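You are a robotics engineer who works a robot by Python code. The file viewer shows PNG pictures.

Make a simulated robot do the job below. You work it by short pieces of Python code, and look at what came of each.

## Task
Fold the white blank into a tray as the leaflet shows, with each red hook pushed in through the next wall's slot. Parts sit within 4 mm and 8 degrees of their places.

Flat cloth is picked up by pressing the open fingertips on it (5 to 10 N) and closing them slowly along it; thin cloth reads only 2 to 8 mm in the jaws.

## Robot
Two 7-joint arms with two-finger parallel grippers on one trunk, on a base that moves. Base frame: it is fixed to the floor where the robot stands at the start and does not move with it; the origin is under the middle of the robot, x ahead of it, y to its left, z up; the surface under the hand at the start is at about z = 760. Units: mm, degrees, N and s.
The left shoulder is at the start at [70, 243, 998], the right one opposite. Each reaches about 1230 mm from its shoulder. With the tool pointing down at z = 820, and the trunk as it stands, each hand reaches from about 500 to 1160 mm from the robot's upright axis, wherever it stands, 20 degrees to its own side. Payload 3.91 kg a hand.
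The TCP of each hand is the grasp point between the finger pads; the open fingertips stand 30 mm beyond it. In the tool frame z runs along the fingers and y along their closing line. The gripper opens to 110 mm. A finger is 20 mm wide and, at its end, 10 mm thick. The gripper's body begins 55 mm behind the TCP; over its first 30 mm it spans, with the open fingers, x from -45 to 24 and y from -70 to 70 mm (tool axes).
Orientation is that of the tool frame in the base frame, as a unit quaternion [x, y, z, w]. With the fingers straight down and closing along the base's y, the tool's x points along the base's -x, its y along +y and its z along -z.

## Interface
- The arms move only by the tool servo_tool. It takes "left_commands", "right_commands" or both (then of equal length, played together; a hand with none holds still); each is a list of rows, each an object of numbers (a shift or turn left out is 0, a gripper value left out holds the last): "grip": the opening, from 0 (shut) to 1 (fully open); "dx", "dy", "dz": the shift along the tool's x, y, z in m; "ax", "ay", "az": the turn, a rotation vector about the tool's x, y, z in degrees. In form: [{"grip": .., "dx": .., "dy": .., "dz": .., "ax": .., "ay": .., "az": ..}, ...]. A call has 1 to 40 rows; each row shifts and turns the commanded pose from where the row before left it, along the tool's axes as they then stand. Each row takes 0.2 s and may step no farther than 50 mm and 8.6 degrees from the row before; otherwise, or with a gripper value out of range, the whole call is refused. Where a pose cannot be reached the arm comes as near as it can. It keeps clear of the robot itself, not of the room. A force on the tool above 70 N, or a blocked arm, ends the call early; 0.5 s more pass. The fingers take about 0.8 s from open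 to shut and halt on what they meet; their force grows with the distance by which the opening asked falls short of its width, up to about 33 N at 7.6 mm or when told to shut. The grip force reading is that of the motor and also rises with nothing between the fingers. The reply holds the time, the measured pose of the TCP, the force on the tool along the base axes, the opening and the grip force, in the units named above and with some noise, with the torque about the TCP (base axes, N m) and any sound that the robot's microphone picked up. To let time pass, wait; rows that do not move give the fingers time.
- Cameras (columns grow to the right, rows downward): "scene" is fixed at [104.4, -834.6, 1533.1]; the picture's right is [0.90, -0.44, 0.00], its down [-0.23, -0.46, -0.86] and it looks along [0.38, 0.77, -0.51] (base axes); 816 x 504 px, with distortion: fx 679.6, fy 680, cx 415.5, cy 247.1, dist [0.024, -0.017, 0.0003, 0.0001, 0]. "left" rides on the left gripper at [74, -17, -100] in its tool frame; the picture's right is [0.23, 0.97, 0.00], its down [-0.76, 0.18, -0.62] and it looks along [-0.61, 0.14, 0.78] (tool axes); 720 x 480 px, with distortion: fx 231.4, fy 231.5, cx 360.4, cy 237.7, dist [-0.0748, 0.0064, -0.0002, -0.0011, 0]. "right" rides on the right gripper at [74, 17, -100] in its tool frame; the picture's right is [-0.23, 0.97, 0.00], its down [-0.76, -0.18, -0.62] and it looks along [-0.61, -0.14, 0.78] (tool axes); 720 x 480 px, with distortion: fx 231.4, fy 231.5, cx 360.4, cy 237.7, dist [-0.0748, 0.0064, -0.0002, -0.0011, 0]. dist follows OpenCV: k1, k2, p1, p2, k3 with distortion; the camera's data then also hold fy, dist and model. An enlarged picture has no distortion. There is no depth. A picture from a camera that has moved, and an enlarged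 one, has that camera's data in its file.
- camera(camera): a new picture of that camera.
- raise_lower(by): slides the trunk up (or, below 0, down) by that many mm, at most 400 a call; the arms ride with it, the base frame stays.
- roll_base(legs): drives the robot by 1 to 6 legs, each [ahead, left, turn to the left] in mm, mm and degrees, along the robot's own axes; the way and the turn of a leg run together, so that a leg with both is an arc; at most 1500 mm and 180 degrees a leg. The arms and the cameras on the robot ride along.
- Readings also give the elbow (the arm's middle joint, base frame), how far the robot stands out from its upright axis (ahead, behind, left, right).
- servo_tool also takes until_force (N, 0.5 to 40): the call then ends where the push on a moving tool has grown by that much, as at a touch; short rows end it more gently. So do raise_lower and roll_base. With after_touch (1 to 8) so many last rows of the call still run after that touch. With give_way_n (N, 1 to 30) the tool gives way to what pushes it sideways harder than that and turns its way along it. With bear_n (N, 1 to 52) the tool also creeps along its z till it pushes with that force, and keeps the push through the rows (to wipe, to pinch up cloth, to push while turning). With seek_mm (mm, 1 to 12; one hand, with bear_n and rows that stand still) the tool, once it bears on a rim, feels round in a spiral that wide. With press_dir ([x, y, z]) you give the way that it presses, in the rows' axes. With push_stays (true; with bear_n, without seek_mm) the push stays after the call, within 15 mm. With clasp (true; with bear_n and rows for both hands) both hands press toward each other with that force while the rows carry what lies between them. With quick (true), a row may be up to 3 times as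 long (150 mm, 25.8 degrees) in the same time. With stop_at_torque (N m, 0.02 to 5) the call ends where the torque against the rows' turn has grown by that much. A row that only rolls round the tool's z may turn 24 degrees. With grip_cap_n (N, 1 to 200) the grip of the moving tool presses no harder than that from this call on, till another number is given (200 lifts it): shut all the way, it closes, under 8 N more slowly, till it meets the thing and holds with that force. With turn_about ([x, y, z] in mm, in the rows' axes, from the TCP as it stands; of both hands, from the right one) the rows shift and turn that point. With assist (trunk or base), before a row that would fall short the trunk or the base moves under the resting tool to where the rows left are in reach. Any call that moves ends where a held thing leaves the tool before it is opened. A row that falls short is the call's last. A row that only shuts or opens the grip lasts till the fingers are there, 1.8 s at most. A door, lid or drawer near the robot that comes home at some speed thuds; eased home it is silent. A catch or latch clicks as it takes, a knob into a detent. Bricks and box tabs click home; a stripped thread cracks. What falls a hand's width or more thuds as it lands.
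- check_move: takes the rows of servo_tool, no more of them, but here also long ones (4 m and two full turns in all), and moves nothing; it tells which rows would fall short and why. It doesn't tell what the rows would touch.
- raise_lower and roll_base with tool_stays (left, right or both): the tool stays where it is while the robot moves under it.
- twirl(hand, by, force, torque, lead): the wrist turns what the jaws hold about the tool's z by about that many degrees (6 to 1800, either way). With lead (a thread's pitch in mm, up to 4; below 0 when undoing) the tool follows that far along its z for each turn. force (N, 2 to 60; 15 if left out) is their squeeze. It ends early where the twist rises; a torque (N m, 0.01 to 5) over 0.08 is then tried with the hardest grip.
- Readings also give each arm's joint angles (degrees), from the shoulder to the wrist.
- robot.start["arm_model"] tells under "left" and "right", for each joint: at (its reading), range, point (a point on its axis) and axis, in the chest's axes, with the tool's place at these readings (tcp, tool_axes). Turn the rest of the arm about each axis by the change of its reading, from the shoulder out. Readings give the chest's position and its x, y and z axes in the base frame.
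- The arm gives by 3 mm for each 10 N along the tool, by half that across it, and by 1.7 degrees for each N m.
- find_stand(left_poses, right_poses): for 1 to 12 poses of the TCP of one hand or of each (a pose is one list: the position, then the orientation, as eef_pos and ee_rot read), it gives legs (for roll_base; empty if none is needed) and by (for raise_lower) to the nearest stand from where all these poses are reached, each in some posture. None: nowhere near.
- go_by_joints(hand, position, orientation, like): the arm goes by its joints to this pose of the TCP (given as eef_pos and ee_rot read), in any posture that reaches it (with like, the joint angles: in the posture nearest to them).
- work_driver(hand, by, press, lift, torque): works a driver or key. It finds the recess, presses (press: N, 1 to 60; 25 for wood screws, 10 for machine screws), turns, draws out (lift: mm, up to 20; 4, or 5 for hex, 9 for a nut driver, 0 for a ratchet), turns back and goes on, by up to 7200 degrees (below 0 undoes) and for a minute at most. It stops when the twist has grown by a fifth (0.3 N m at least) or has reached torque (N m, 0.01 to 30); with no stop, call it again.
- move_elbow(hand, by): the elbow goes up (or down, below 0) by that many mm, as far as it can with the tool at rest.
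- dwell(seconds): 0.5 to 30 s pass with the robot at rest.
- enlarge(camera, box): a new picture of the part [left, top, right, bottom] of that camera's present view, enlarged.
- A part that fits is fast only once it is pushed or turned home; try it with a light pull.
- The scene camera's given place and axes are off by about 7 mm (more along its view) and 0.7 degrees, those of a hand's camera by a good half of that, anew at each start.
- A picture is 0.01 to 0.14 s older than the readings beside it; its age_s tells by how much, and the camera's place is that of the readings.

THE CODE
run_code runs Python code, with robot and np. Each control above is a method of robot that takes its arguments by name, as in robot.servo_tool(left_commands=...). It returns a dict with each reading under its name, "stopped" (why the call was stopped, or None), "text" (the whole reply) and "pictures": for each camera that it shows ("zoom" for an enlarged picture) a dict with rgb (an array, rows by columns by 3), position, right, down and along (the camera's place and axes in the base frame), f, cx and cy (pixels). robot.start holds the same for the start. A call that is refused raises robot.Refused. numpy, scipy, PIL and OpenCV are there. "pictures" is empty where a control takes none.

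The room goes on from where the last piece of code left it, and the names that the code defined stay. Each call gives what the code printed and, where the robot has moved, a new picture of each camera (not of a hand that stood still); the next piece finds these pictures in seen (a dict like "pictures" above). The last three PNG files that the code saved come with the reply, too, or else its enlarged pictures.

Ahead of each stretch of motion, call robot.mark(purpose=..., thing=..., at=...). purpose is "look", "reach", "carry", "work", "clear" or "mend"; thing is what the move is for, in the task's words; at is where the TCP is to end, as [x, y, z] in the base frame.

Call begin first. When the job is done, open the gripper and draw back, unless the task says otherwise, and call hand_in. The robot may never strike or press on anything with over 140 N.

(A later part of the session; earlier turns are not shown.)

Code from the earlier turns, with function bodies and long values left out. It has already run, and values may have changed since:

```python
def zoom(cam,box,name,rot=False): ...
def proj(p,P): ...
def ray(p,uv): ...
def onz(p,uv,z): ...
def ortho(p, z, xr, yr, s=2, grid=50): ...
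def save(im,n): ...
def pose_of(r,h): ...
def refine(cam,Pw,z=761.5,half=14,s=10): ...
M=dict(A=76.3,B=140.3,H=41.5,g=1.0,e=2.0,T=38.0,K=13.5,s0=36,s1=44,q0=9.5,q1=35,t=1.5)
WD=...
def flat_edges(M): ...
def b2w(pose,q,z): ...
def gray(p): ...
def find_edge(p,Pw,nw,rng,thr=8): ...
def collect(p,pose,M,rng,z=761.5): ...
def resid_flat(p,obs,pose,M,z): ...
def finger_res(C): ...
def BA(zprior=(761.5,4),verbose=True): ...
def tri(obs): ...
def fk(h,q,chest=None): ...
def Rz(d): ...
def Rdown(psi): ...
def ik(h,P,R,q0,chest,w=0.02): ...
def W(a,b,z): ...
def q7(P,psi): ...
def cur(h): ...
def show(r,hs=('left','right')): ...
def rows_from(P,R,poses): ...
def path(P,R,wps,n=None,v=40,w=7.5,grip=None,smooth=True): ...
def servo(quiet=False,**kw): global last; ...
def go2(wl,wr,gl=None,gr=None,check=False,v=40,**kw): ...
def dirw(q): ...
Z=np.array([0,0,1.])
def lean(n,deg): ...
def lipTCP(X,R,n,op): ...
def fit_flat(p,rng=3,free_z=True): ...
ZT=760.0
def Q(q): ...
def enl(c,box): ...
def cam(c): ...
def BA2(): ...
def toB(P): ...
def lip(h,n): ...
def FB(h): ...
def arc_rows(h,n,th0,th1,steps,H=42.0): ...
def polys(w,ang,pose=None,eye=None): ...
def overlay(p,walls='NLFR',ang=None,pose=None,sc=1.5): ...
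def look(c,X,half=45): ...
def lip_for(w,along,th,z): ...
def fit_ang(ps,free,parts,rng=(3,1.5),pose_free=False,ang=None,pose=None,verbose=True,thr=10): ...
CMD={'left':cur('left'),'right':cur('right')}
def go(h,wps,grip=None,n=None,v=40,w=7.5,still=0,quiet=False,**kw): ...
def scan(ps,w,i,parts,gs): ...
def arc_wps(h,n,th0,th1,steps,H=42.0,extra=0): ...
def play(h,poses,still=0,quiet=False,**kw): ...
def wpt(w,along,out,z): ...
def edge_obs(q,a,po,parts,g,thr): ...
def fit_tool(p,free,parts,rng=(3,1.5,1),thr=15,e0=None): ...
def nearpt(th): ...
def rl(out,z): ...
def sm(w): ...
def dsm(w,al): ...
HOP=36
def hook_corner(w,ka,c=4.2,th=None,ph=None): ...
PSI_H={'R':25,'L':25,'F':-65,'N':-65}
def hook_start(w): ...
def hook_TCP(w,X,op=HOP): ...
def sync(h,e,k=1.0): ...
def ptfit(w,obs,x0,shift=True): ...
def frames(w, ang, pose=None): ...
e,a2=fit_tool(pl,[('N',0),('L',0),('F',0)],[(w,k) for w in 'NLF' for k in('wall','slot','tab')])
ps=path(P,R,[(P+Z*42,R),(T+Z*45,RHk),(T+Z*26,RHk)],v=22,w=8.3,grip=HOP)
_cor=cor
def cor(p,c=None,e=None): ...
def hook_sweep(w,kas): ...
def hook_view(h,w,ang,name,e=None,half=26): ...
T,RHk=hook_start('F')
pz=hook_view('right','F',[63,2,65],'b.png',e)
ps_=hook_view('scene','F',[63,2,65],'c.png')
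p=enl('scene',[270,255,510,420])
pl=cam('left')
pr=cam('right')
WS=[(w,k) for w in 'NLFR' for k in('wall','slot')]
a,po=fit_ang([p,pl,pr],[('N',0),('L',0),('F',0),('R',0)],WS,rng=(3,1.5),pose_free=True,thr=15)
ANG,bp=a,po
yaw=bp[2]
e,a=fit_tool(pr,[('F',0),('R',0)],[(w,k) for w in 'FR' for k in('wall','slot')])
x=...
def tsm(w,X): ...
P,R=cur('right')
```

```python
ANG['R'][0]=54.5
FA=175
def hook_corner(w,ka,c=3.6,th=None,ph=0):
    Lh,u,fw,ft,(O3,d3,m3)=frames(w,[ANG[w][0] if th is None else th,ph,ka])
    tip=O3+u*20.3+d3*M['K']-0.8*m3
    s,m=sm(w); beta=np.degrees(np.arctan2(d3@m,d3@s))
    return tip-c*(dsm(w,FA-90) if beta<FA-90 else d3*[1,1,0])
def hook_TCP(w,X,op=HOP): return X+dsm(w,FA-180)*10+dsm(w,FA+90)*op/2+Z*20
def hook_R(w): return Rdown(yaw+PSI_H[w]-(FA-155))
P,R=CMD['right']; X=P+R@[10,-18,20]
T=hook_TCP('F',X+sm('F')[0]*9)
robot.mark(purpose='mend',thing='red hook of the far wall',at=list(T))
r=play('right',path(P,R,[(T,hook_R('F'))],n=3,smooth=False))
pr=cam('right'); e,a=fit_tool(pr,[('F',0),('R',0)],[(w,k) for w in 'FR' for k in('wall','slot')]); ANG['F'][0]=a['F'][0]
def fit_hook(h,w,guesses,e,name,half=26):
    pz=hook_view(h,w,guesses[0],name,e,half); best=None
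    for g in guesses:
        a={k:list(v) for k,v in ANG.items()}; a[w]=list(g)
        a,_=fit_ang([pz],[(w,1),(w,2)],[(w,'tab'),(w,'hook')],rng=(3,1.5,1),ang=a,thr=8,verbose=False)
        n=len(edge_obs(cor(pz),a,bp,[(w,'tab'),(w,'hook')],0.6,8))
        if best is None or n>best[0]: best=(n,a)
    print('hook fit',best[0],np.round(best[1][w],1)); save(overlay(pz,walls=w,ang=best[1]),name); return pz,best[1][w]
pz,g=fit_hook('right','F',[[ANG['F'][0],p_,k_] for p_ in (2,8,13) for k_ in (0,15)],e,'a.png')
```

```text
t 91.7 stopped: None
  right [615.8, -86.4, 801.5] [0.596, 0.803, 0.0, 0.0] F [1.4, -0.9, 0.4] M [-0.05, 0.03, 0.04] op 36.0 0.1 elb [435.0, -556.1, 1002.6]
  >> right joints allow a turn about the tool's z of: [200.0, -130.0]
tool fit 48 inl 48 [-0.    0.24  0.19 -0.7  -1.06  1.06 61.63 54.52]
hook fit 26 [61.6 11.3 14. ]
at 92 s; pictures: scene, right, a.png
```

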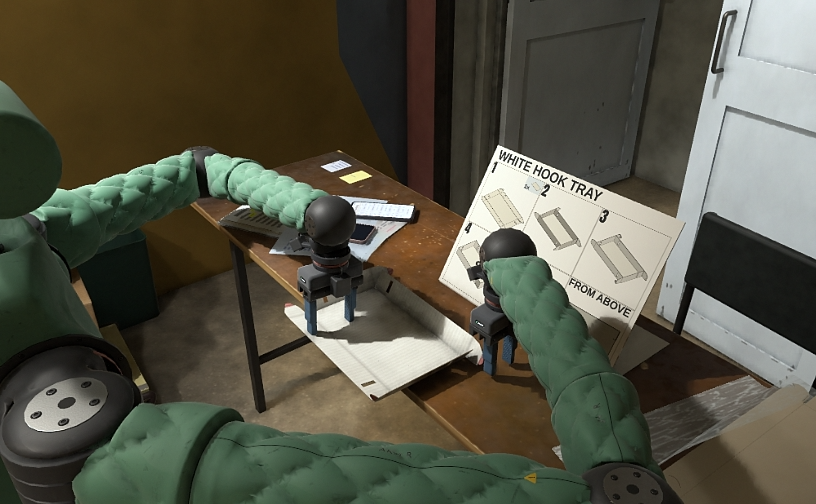

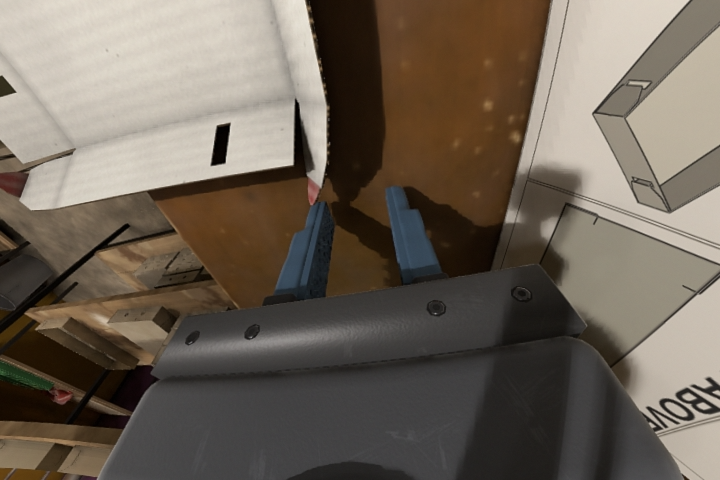

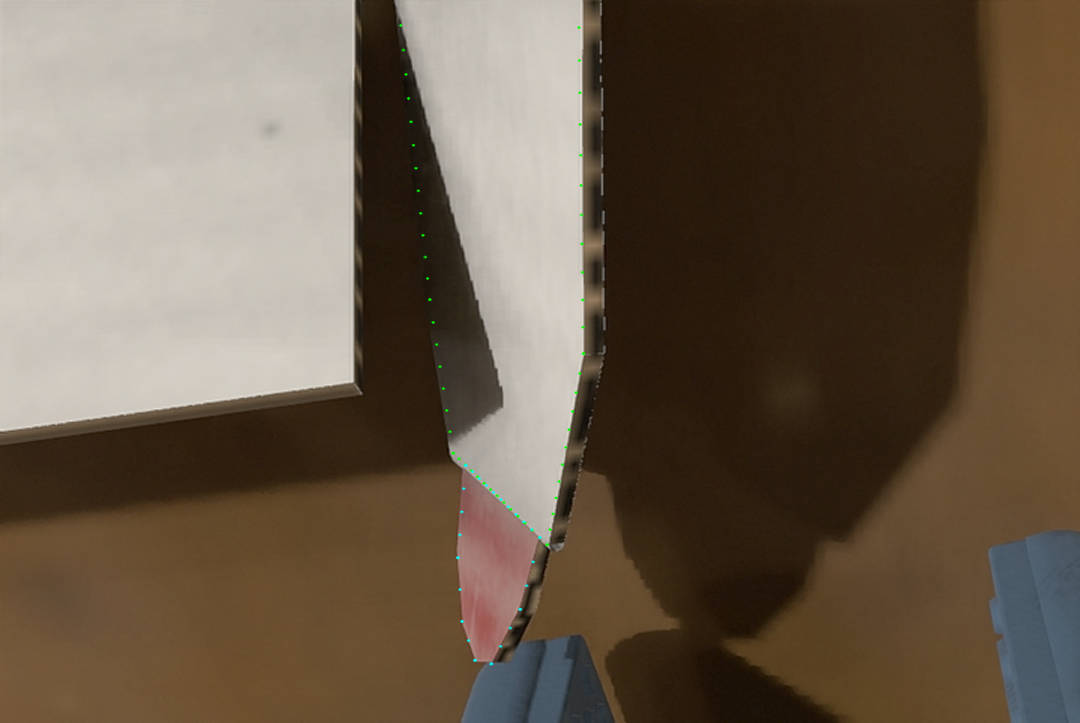

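```python
sync('right',e); ANG['F']=list(g)
def hook_sweep(w,kas,ph0=0,k0=0): return [(hook_TCP(w,hook_corner(w,k,ph=np.interp(k,[k0,45,100,127],[ph0,max(ph0-6,1),0,-3]))),hook_R(w)) for k in kas]
sw=hook_sweep('F',[14,35,55,75],11.3,14)
robot.mark(purpose='work',thing='red hook of the far wall',at=list(hook_sweep('F',[120])[0][0]))
r=play('right',[(sw[0][0]+sm('F')[0]*2.5,sw[0][1])]+sw)
pz,g=fit_hook('right','F',[[ANG['F'][0],p_,k_] for p_ in (3,10) for k_ in (75,60,90)],e,'a.png')
if g[2]>55:
    r=play('right',hook_sweep('F',[95,110,122],11.3,14))
    pz,g=fit_hook('right','F',[[ANG['F'][0],p_,k_] for p_ in (-3,-10,3) for k_ in (122,105)],e,'b.png')
```

```text
t 93.2 stopped: None
  right [607.5, -75.2, 805.9] [0.596, 0.803, 0.0, -0.003] F [0.0, 0.4, 0.7] M [-0.02, 0.02, 0.01] op 36.0 0.4 elb [440.1, -550.2, 1003.2]
  >> right joints allow a turn about the tool's z of: [200.0, -140.0]
hook fit 19 [61.6  1.3 86.6]
t 94.4 stopped: None
  right [608.1, -67.6, 804.1] [0.596, 0.803, 0.0, -0.003] F [-0.5, -0.6, -1.5] M [-0.01, 0.0, 0.01] op 36.2 0.2 elb [443.3, -543.7, 1003.6]
  >> right joints allow a turn about the tool's z of: [200.0, -140.0]
hook fit 19 [ 61.6  -3.3 119.5]
at 94 s; pictures: scene, right, a.png, b.png
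```

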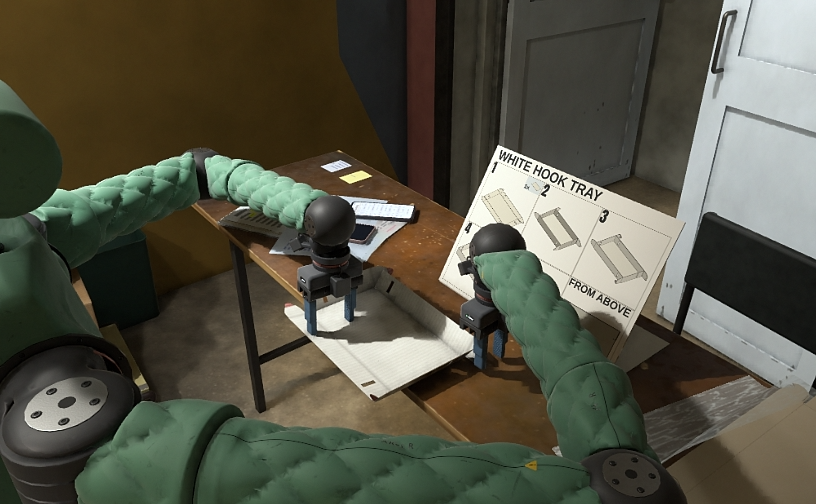

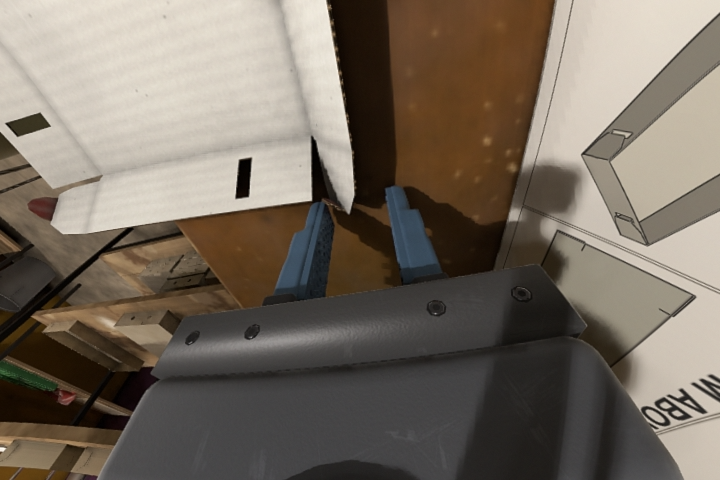

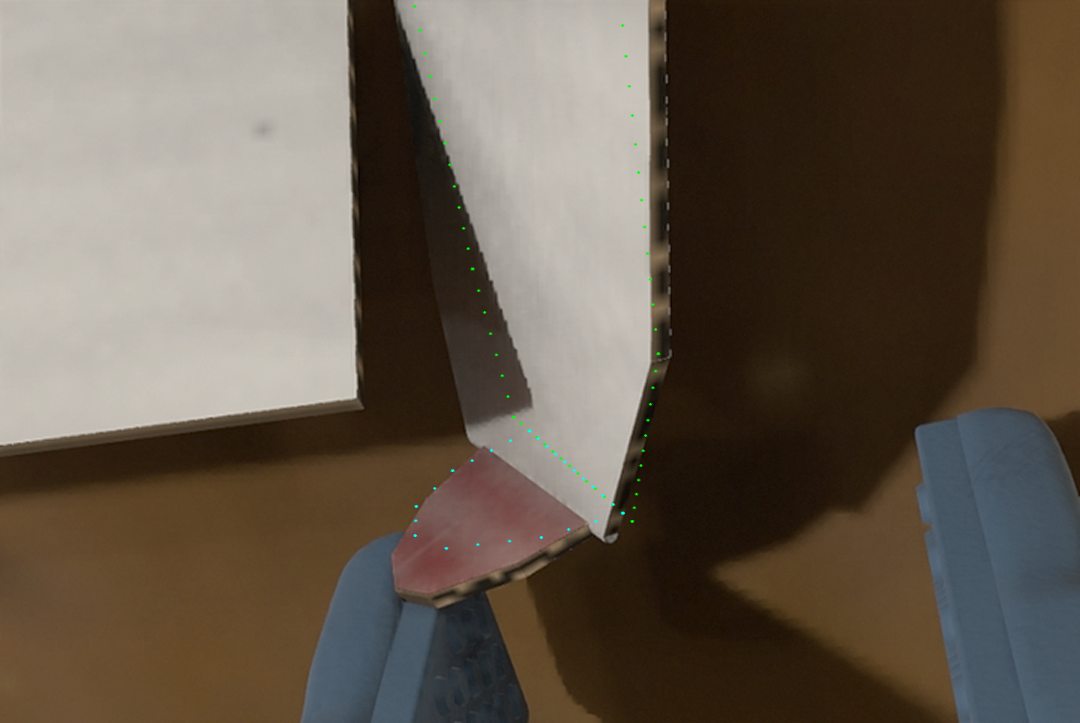

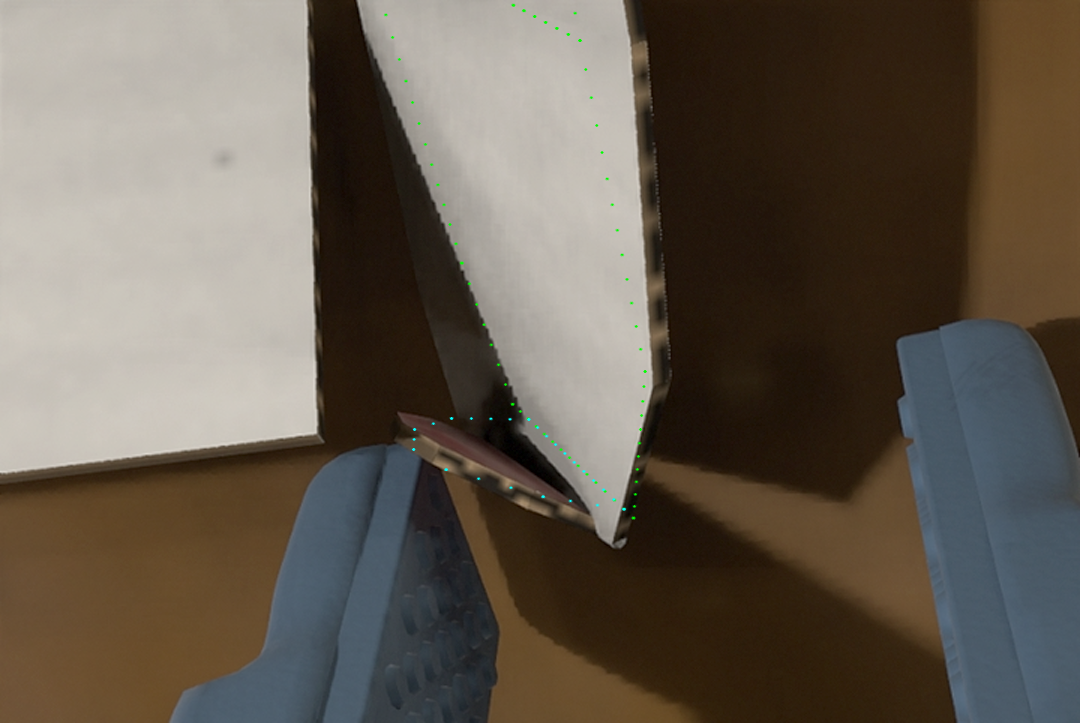

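```python
x=ptfit('F',[(pz,'tab',5,(640,42)),(pz,'tab',4,(662,385)),(pz,'tab',3,(619,542)),(pz,'hook',3,(398,428)),(pz,'hook',4,(411,438)),(pz,'hook',5,(505,487))],[58,3,125])
last=robot.dwell(seconds=15); print(FB('right'))
r=play('right',hook_sweep('F',[100,75,50,25]))
pr=cam('right'); e,a=fit_tool(pr,[('F',0),('R',0)],[(w,k) for w in 'FR' for k in('wall','slot')]); ANG['F'][0]=a['F'][0]
pz,g=fit_hook('right','F',[[ANG['F'][0],p_,k_] for p_ in (0,5,10) for k_ in (60,75,90)],e,'b.png')
```

```text
[ 58.86   4.99 133.68   1.    -0.21   0.2    0.     0.     0.  ] res 1.05
[-0.21 -0.36  0.03]
t 110.7 stopped: None
  right [618.9, -80.8, 800.5] [0.596, 0.803, 0.0, -0.003] F [-0.6, 0.3, -0.4] M [-0.01, 0.02, -0.04] op 36.1 0.1 elb [438.4, -550.9, 1004.8]
  >> right joints allow a turn about the tool's z of: [200.0, -130.0]
tool fit 46 inl 46 [-0.01  0.18 -0.09 -1.22 -2.27  0.65 61.63 54.27]
hook fit 20 [61.6 -0.8 94.2]
at 111 s; pictures: scene, right, b.png
```

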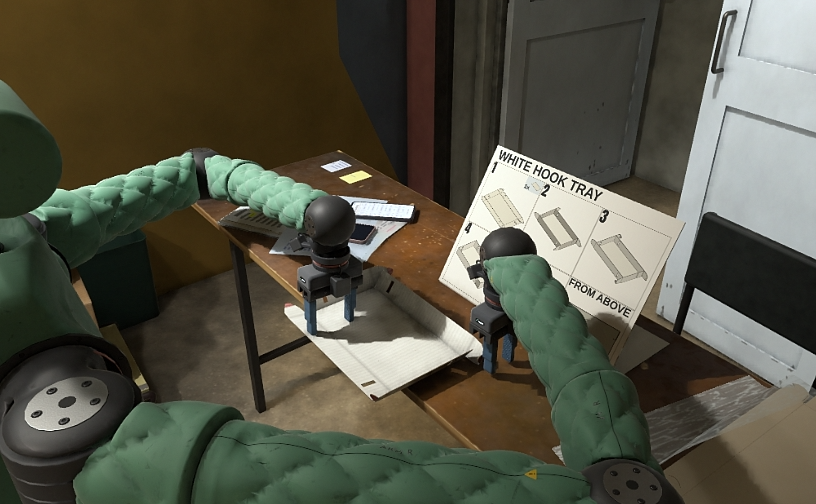

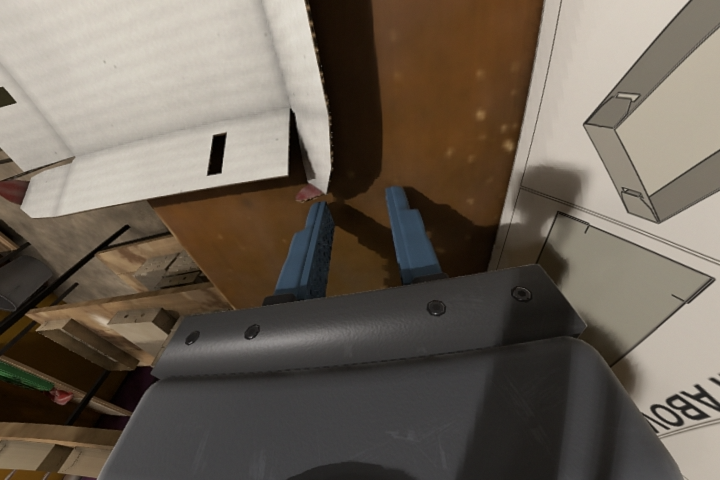

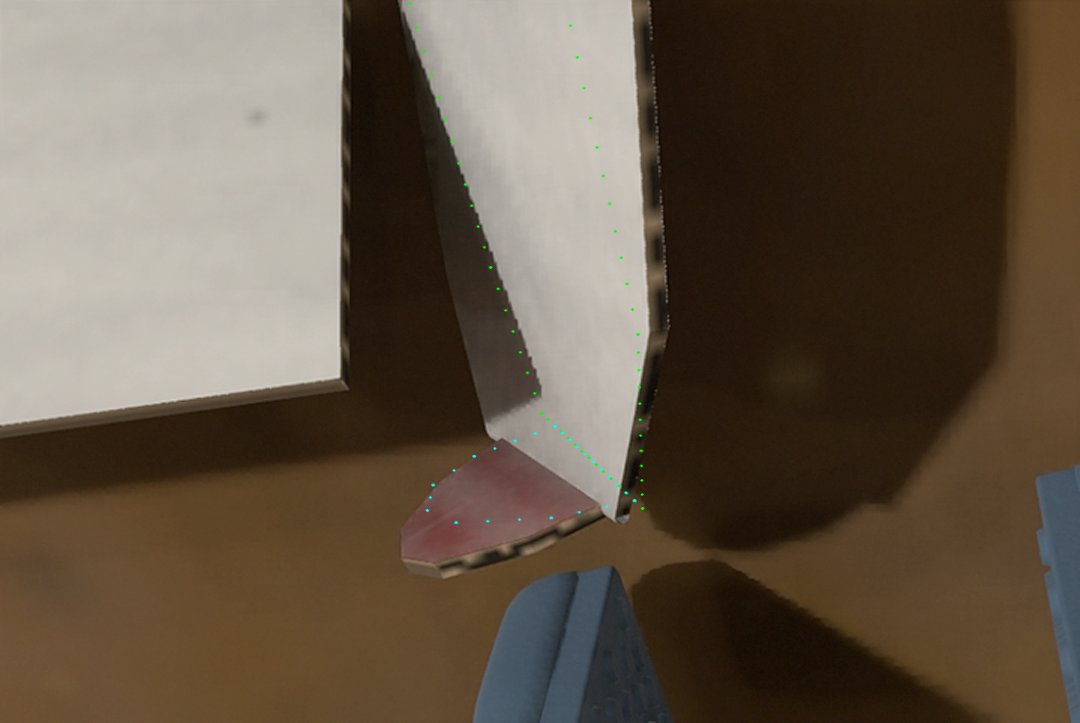

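```python
x=ptfit('F',[(pz,'tab',4,(658,330)),(pz,'tab',3,(623,518)),(pz,'tab',2,(494,432)),(pz,'hook',3,(406,565)),(pz,'hook',4,(442,570)),(pz,'hook',5,(532,544))],[55,5,70])
ANG['F']=list(x[:3])
save(overlay(pz,walls='F',pose=np.r_[bp+[x[3],x[4],0],x[5]]),'a.png')
ps_=hook_view('scene','F',ANG['F'],'b.png',half=35)
```

```text
[54.52  6.04 79.5  -1.38 -0.92 -0.44  0.    0.    0.  ] res 0.46
at 111 s; pictures: a.png, b.png
```

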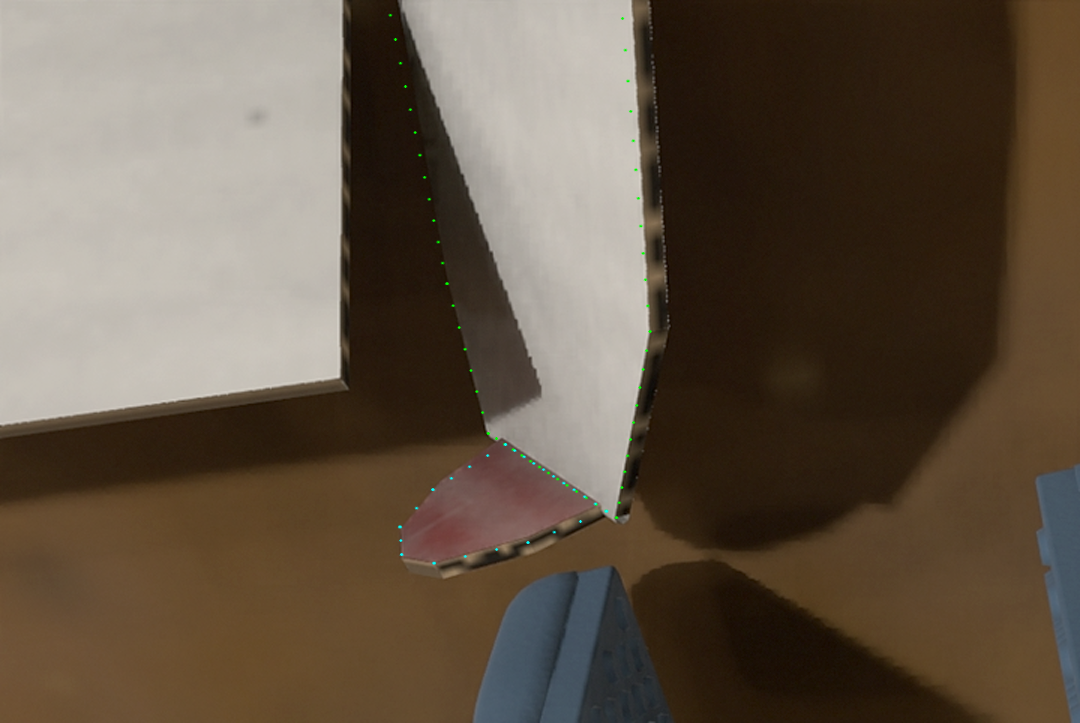

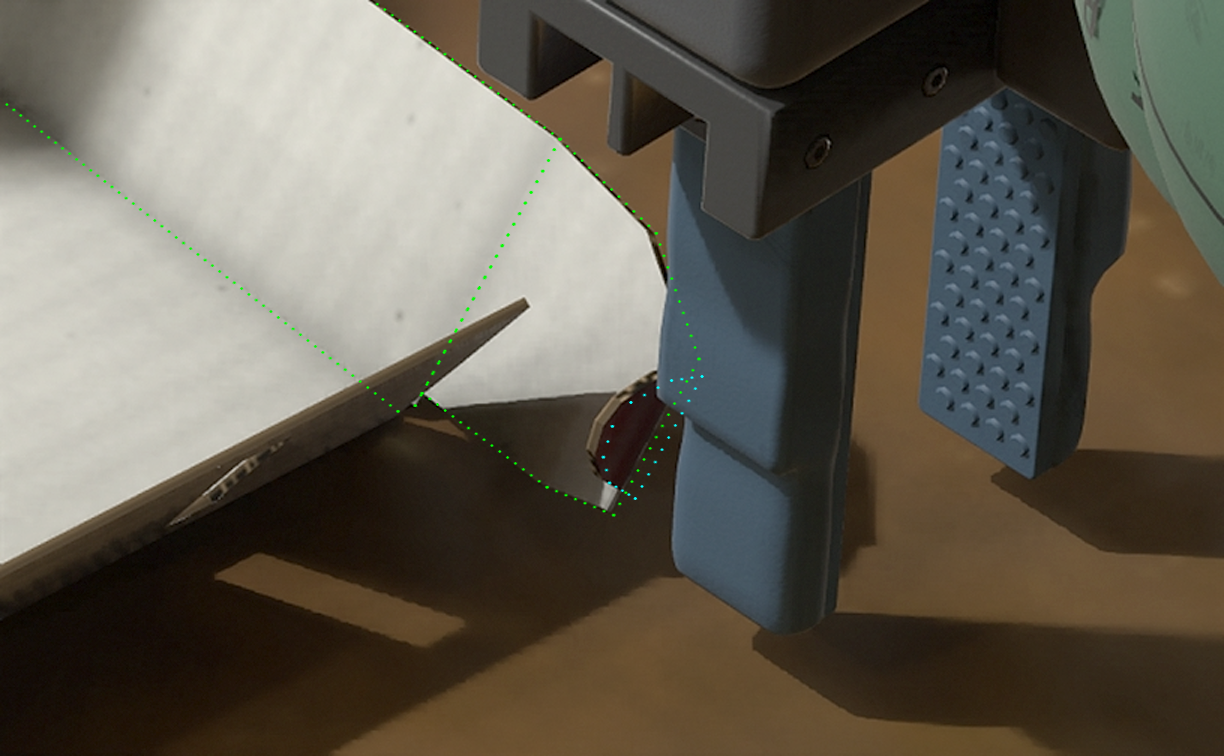

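```python
ANG['F'][0]=57
def hook_sweep(w,kas,ph0=0,k0=0,c=3.6): return [(hook_TCP(w,hook_corner(w,k,c=c,ph=np.interp(k,[k0,45,100,127,150],[ph0,max(ph0-6,4),4,1,-3]))),hook_R(w)) for k in kas]
sync('right',e)
r=play('right',hook_sweep('F',[60,80,100,120,135,145],c=4.2))
pz=hook_view('right','F',[57,-2,145],'a.png',e)
P,R=cur('right'); print('corner',tsm('F',P+e[3:]+R@[10,-18,20]),'planned',tsm('F',hook_corner('F',145,c=4.2,ph=-2)))
```

```text
t 112.2 stopped: None
  right [611.4, -61.8, 802.7] [0.596, 0.803, 0.0, -0.003] F [-1.0, 0.4, 0.8] M [-0.02, 0.0, 0.01] op 36.1 0.2 elb [446.1, -537.2, 1008.3]
  >> right joints allow a turn about the tool's z of: [200.0, -140.0]
corner [31.27 -4.78 23.46] planned [31.63 -6.36 23.05]
at 112 s; pictures: scene, right, a.png
```

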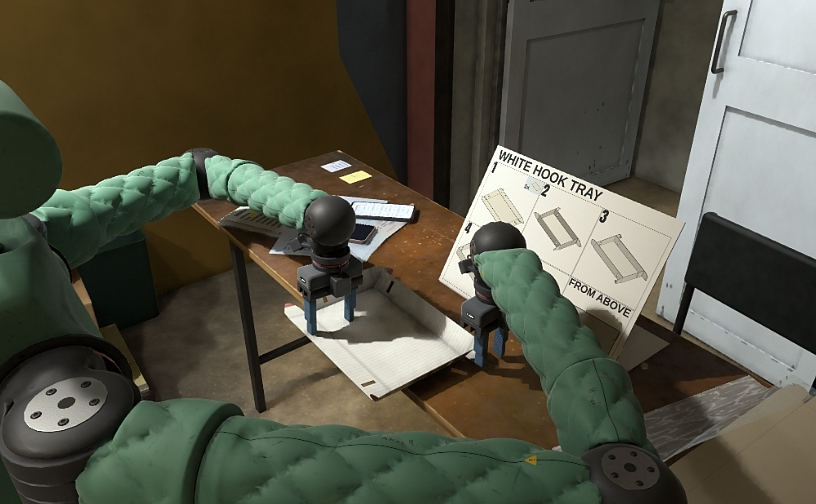

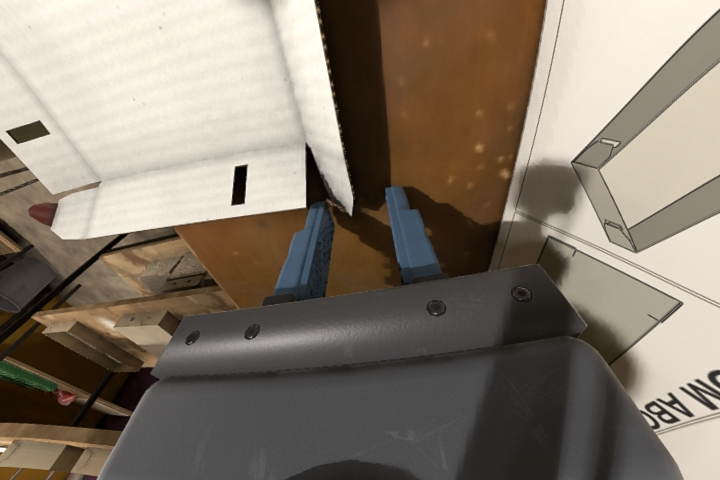

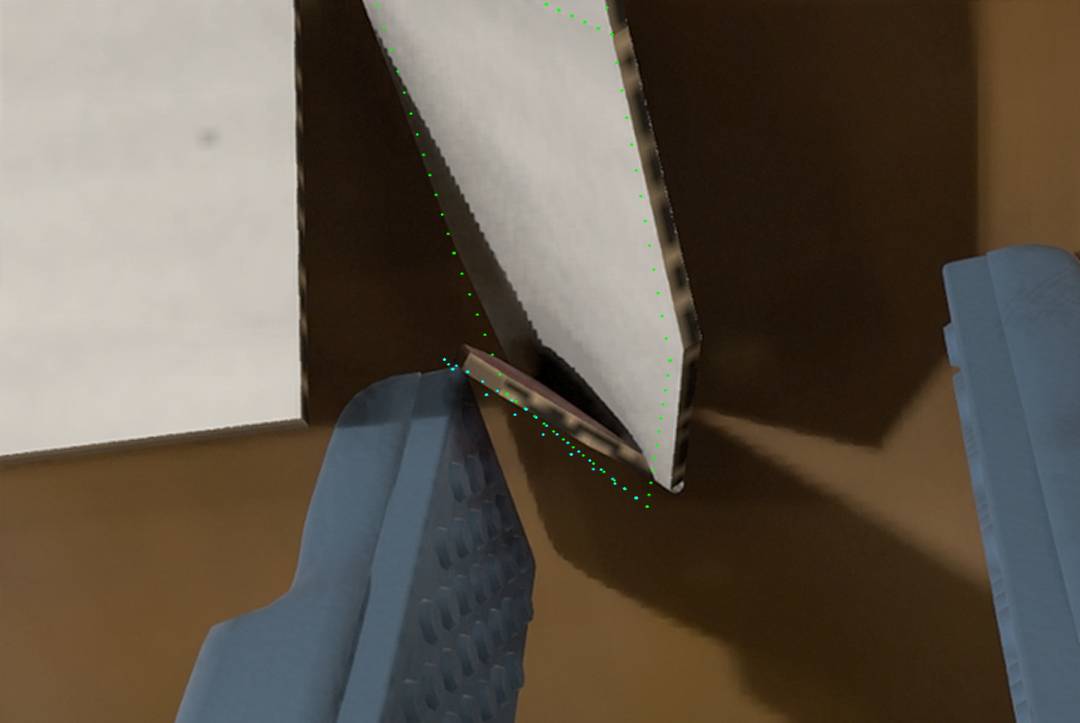

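```python
x=ptfit('F',[(pz,'tab',5,(621,30)),(pz,'tab',4,(692,342)),(pz,'tab',3,(677,487)),(pz,'hook',3,(462,357)),(pz,'hook',4,(498,383)),(pz,'hook',5,(590,437))],[58,-3,145])
r=play('right',hook_sweep('F',[120,95,65,40],c=4.2))
pz=hook_view('right','F',[56,3,90],'b.png',e); ps_=hook_view('scene','F',[56,3,90],'c.png')
```

```text
[ 56.19  -5.22 149.71  -0.75   0.01  -0.12   0.     0.     0.  ] res 0.44
t 113.4 stopped: None
  right [615.5, -80.1, 804.0] [0.597, 0.802, 0.0, -0.003] F [0.0, -0.7, -0.4] M [-0.01, -0.01, 0.0] op 36.1 0.1 elb [438.7, -553.4, 1006.7]
  >> right joints allow a turn about the tool's z of: [200.0, -130.0]
at 113 s; pictures: scene, right, b.png, c.png
```

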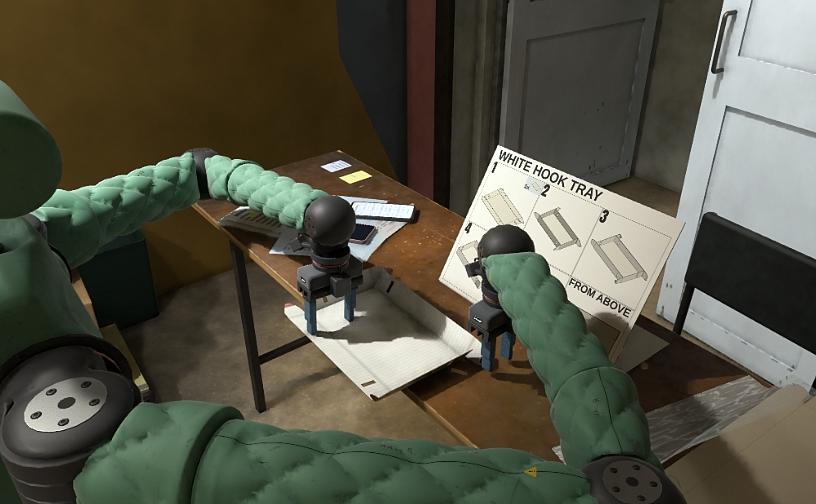

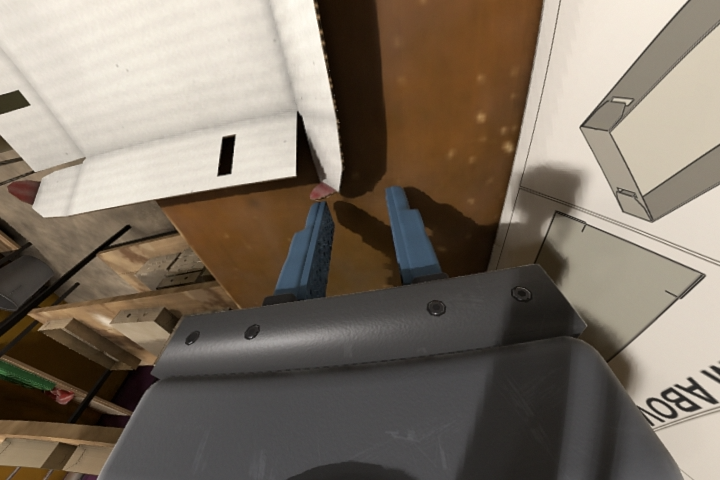

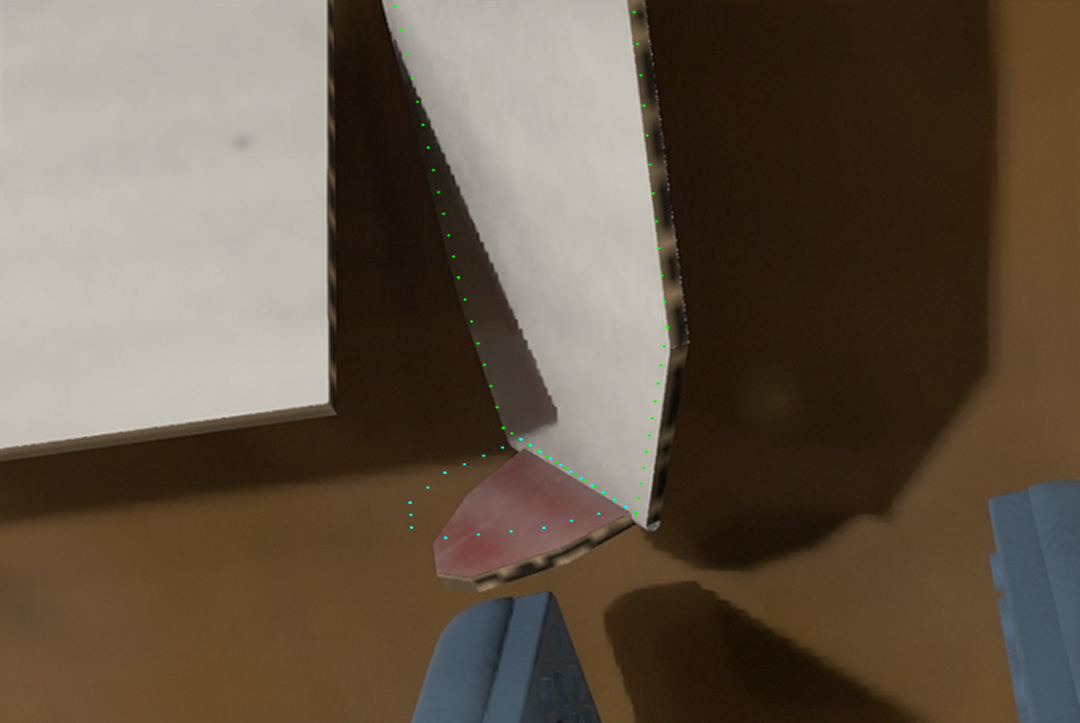

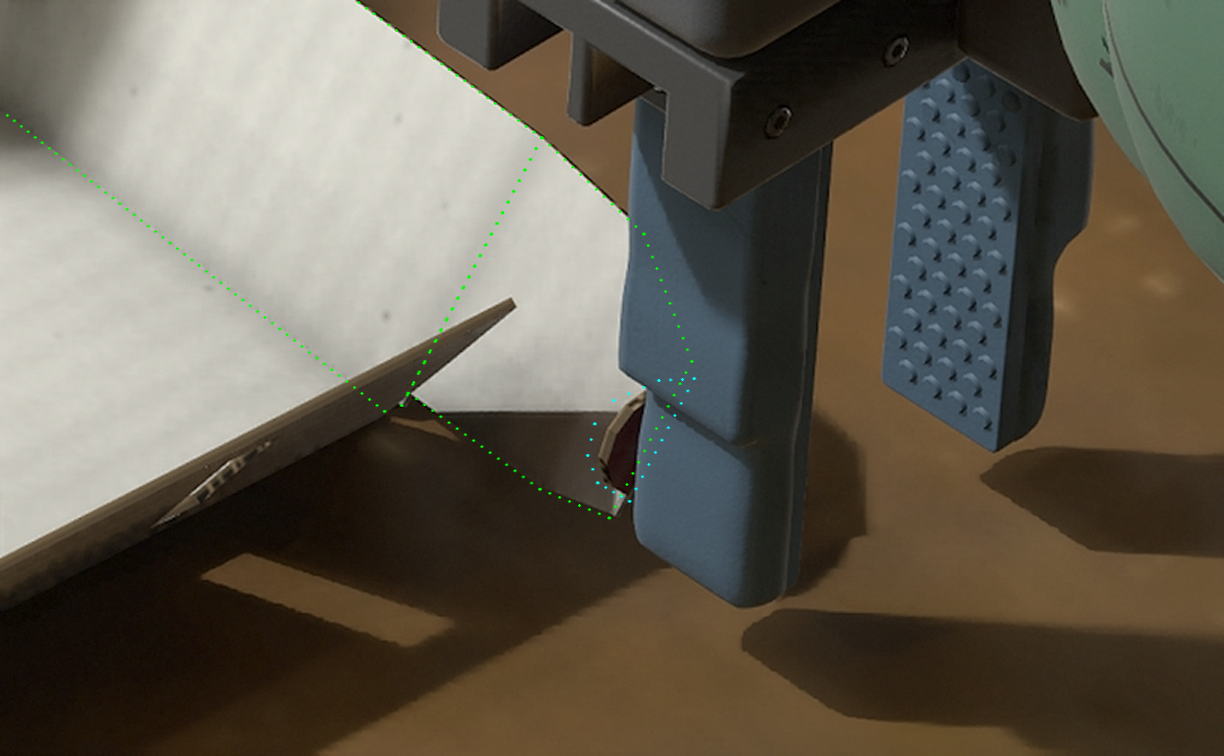

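```python
x=ptfit('F',[(pz,'tab',4,(678,346)),(pz,'tab',3,(654,525)),(pz,'tab',2,(515,442)),(pz,'hook',3,(441,580)),(pz,'hook',4,(478,585)),(pz,'hook',5,(563,555))],[55,5,70])
ANG['F']=list(x[:3])
pa=hook_view('scene','R',ANG['R'],'a.png',half=30)
pb=hook_view('right','R',ANG['R'],'b.png',e,half=30)
```

```text
[54.74  0.16 82.13 -1.4  -2.18 -0.16  0.    0.    0.  ] res 0.5
at 113 s; pictures: a.png, b.png
```

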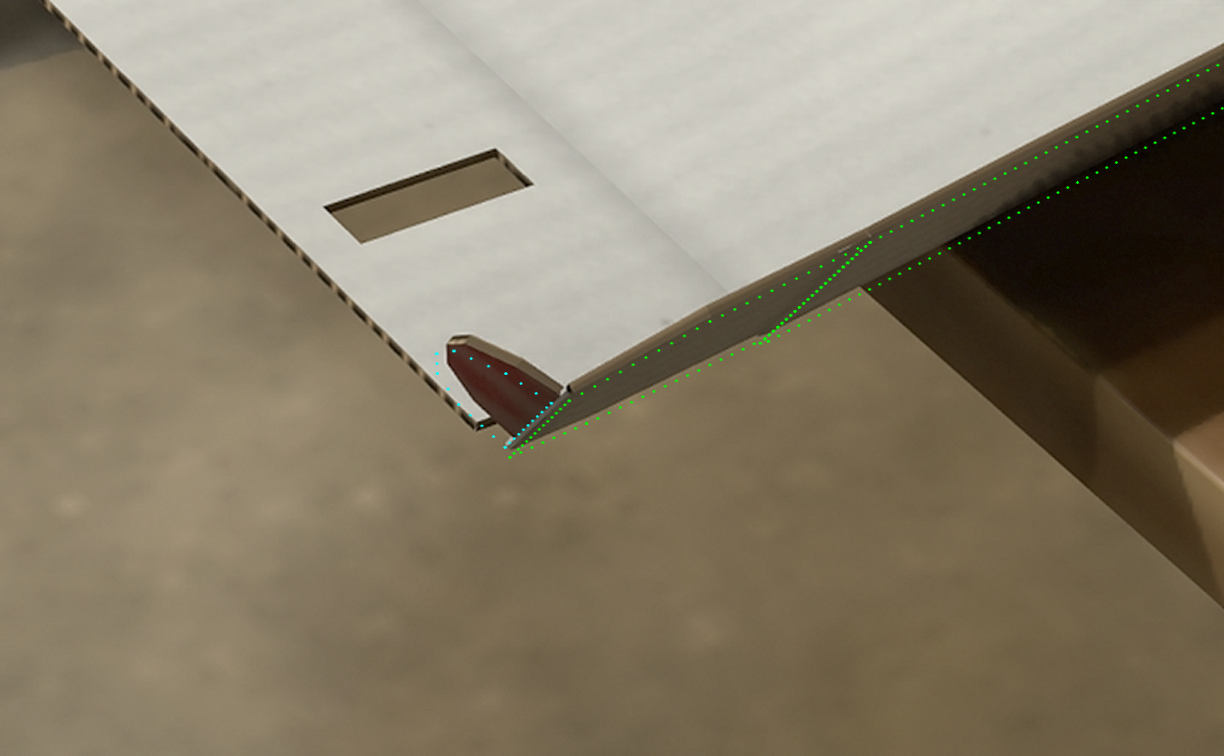

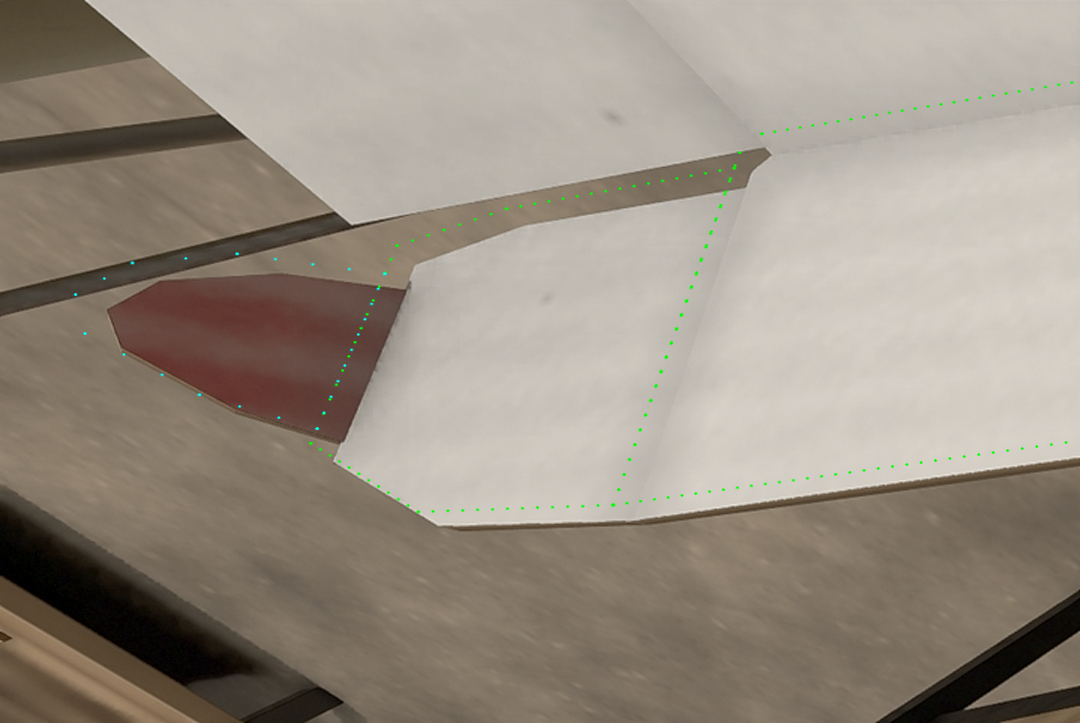

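```python
def hook_sweep(w,kas,ph0=0,k0=0,c=3.6,op=HOP): return [(hook_TCP(w,hook_corner(w,k,c=c,ph=np.interp(k,[k0,45,100,127,150],[ph0,max(ph0-6,4),4,1,-3])),op),hook_R(w),op) for k in kas]
ANG['F'][0]=55
sw=hook_sweep('F',[35,35,65,90,110,127],c=5,op=21)
sw[0]=(sw[0][0]-sm('F')[1]*3,)+sw[0][1:]
r=play('right',sw)
pz=hook_view('right','F',[56,0,130],'a.png',e)
P,R=CMD['right']; s_,m_=sm('F')
r=play('right',[(P-s_*1.5+m_*1,R,17),(P-s_*3+m_*2,R,13),(P-s_*3+m_*3,R,9)],still=2)
pz=hook_view('right','F',[72,-5,175],'b.png',e)
```

```text
t 114.9 stopped: None
  right [602.5, -68.4, 806.4] [0.597, 0.802, -0.001, -0.003] F [0.1, -0.1, 0.1] M [-0.02, -0.02, -0.01] op 21.0 0.0 elb [442.2, -545.4, 1004.3]
  >> right joints allow a turn about the tool's z of: [200.0, -140.0]
t 116.1 stopped: None
  right [601.0, -67.3, 805.4] [0.597, 0.802, 0.0, -0.004] F [1.71, -1.5, 2.39] M [0.01, 0.01, -0.02] op 9.0 1.2 elb [440.7, -543.3, 1006.2]
  >> right joints allow a turn about the tool's z of: [200.0, -140.0]
at 116 s; pictures: scene, right, a.png, b.png
```

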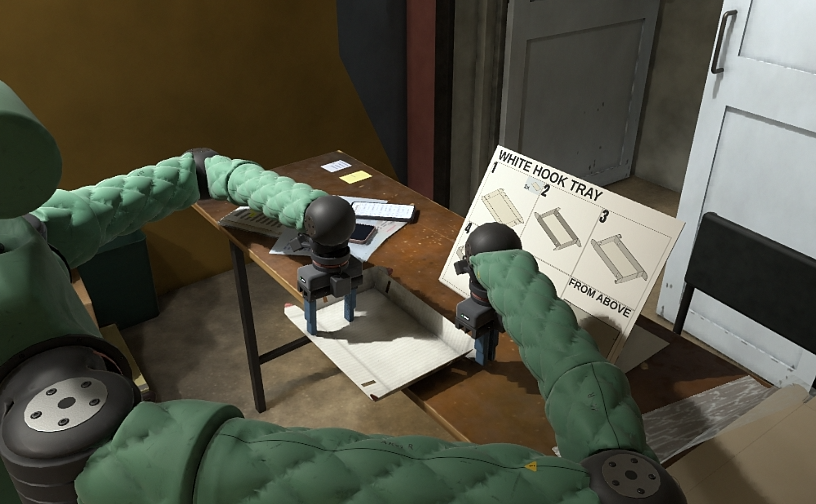

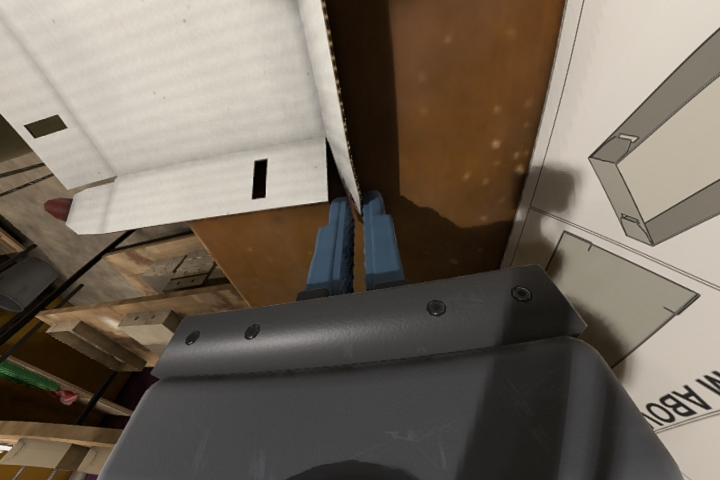

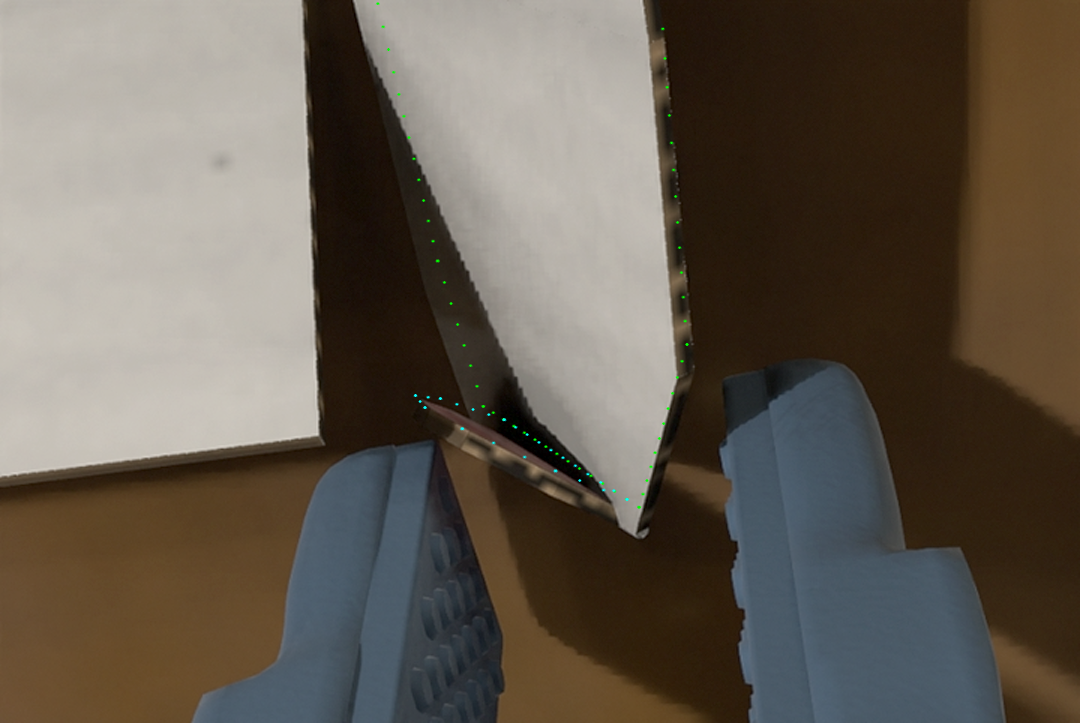

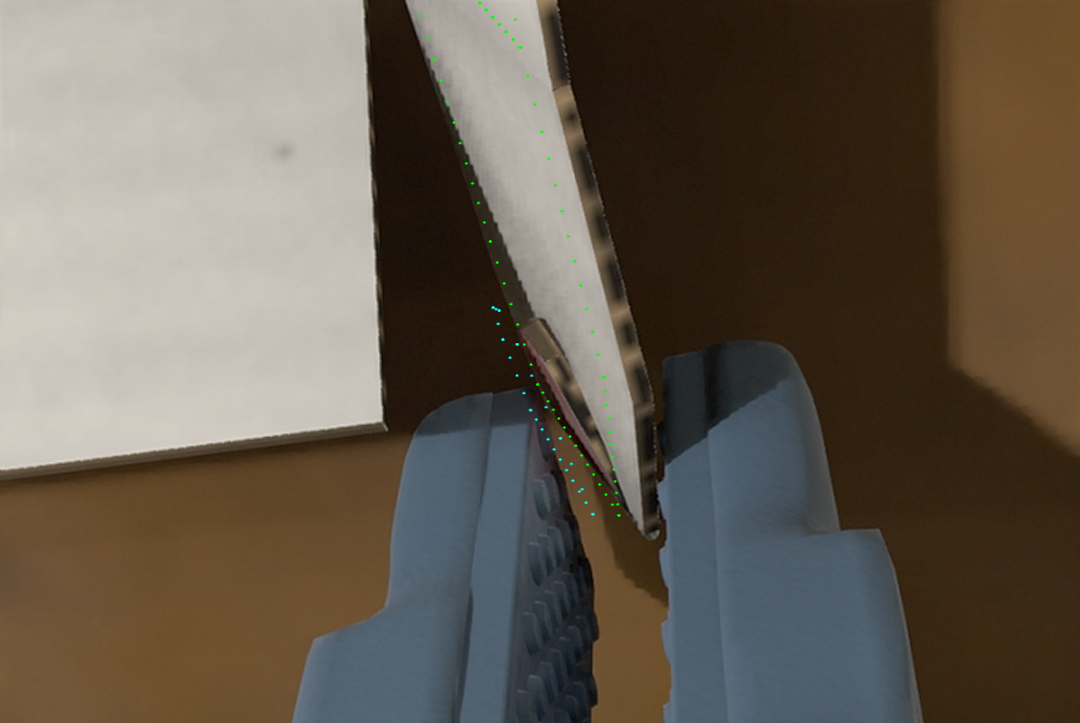

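```python
x=ptfit('F',[(pz,'tab',5,(562,88)),(pz,'tab',4,(643,405)),(pz,'tab',3,(651,533)),(pz,'hook',3,(532,323)),(pz,'hook',4,(553,357)),(pz,'hook',5,(600,447))],[70,-5,165])
P,R=CMD['right']
r=play('right',[(P+s_*1,R,15),(P+s_*4,R,22),(P+s_*10+m_*1,R,22),(P+s_*18-m_*1,R,22)])
pz=hook_view('right','F',[62,0,90],'b.png',e); ps_=hook_view('scene','F',[62,0,90],'c.png')
```

```text
[ 69.8   -6.25 178.87   0.02  -2.33   0.44   0.     0.     0.  ] res 0.43
t 117.4 stopped: None
  right [603.6, -84.3, 804.6] [0.597, 0.802, 0.0, -0.003] F [0.7, 0.0, -0.6] M [0.01, 0.0, -0.04] op 21.7 0.0 elb [433.8, -559.2, 1009.7]
  >> right joints allow a turn about the tool's z of: [200.0, -140.0]
at 117 s; pictures: scene, right, b.png, c.png
```

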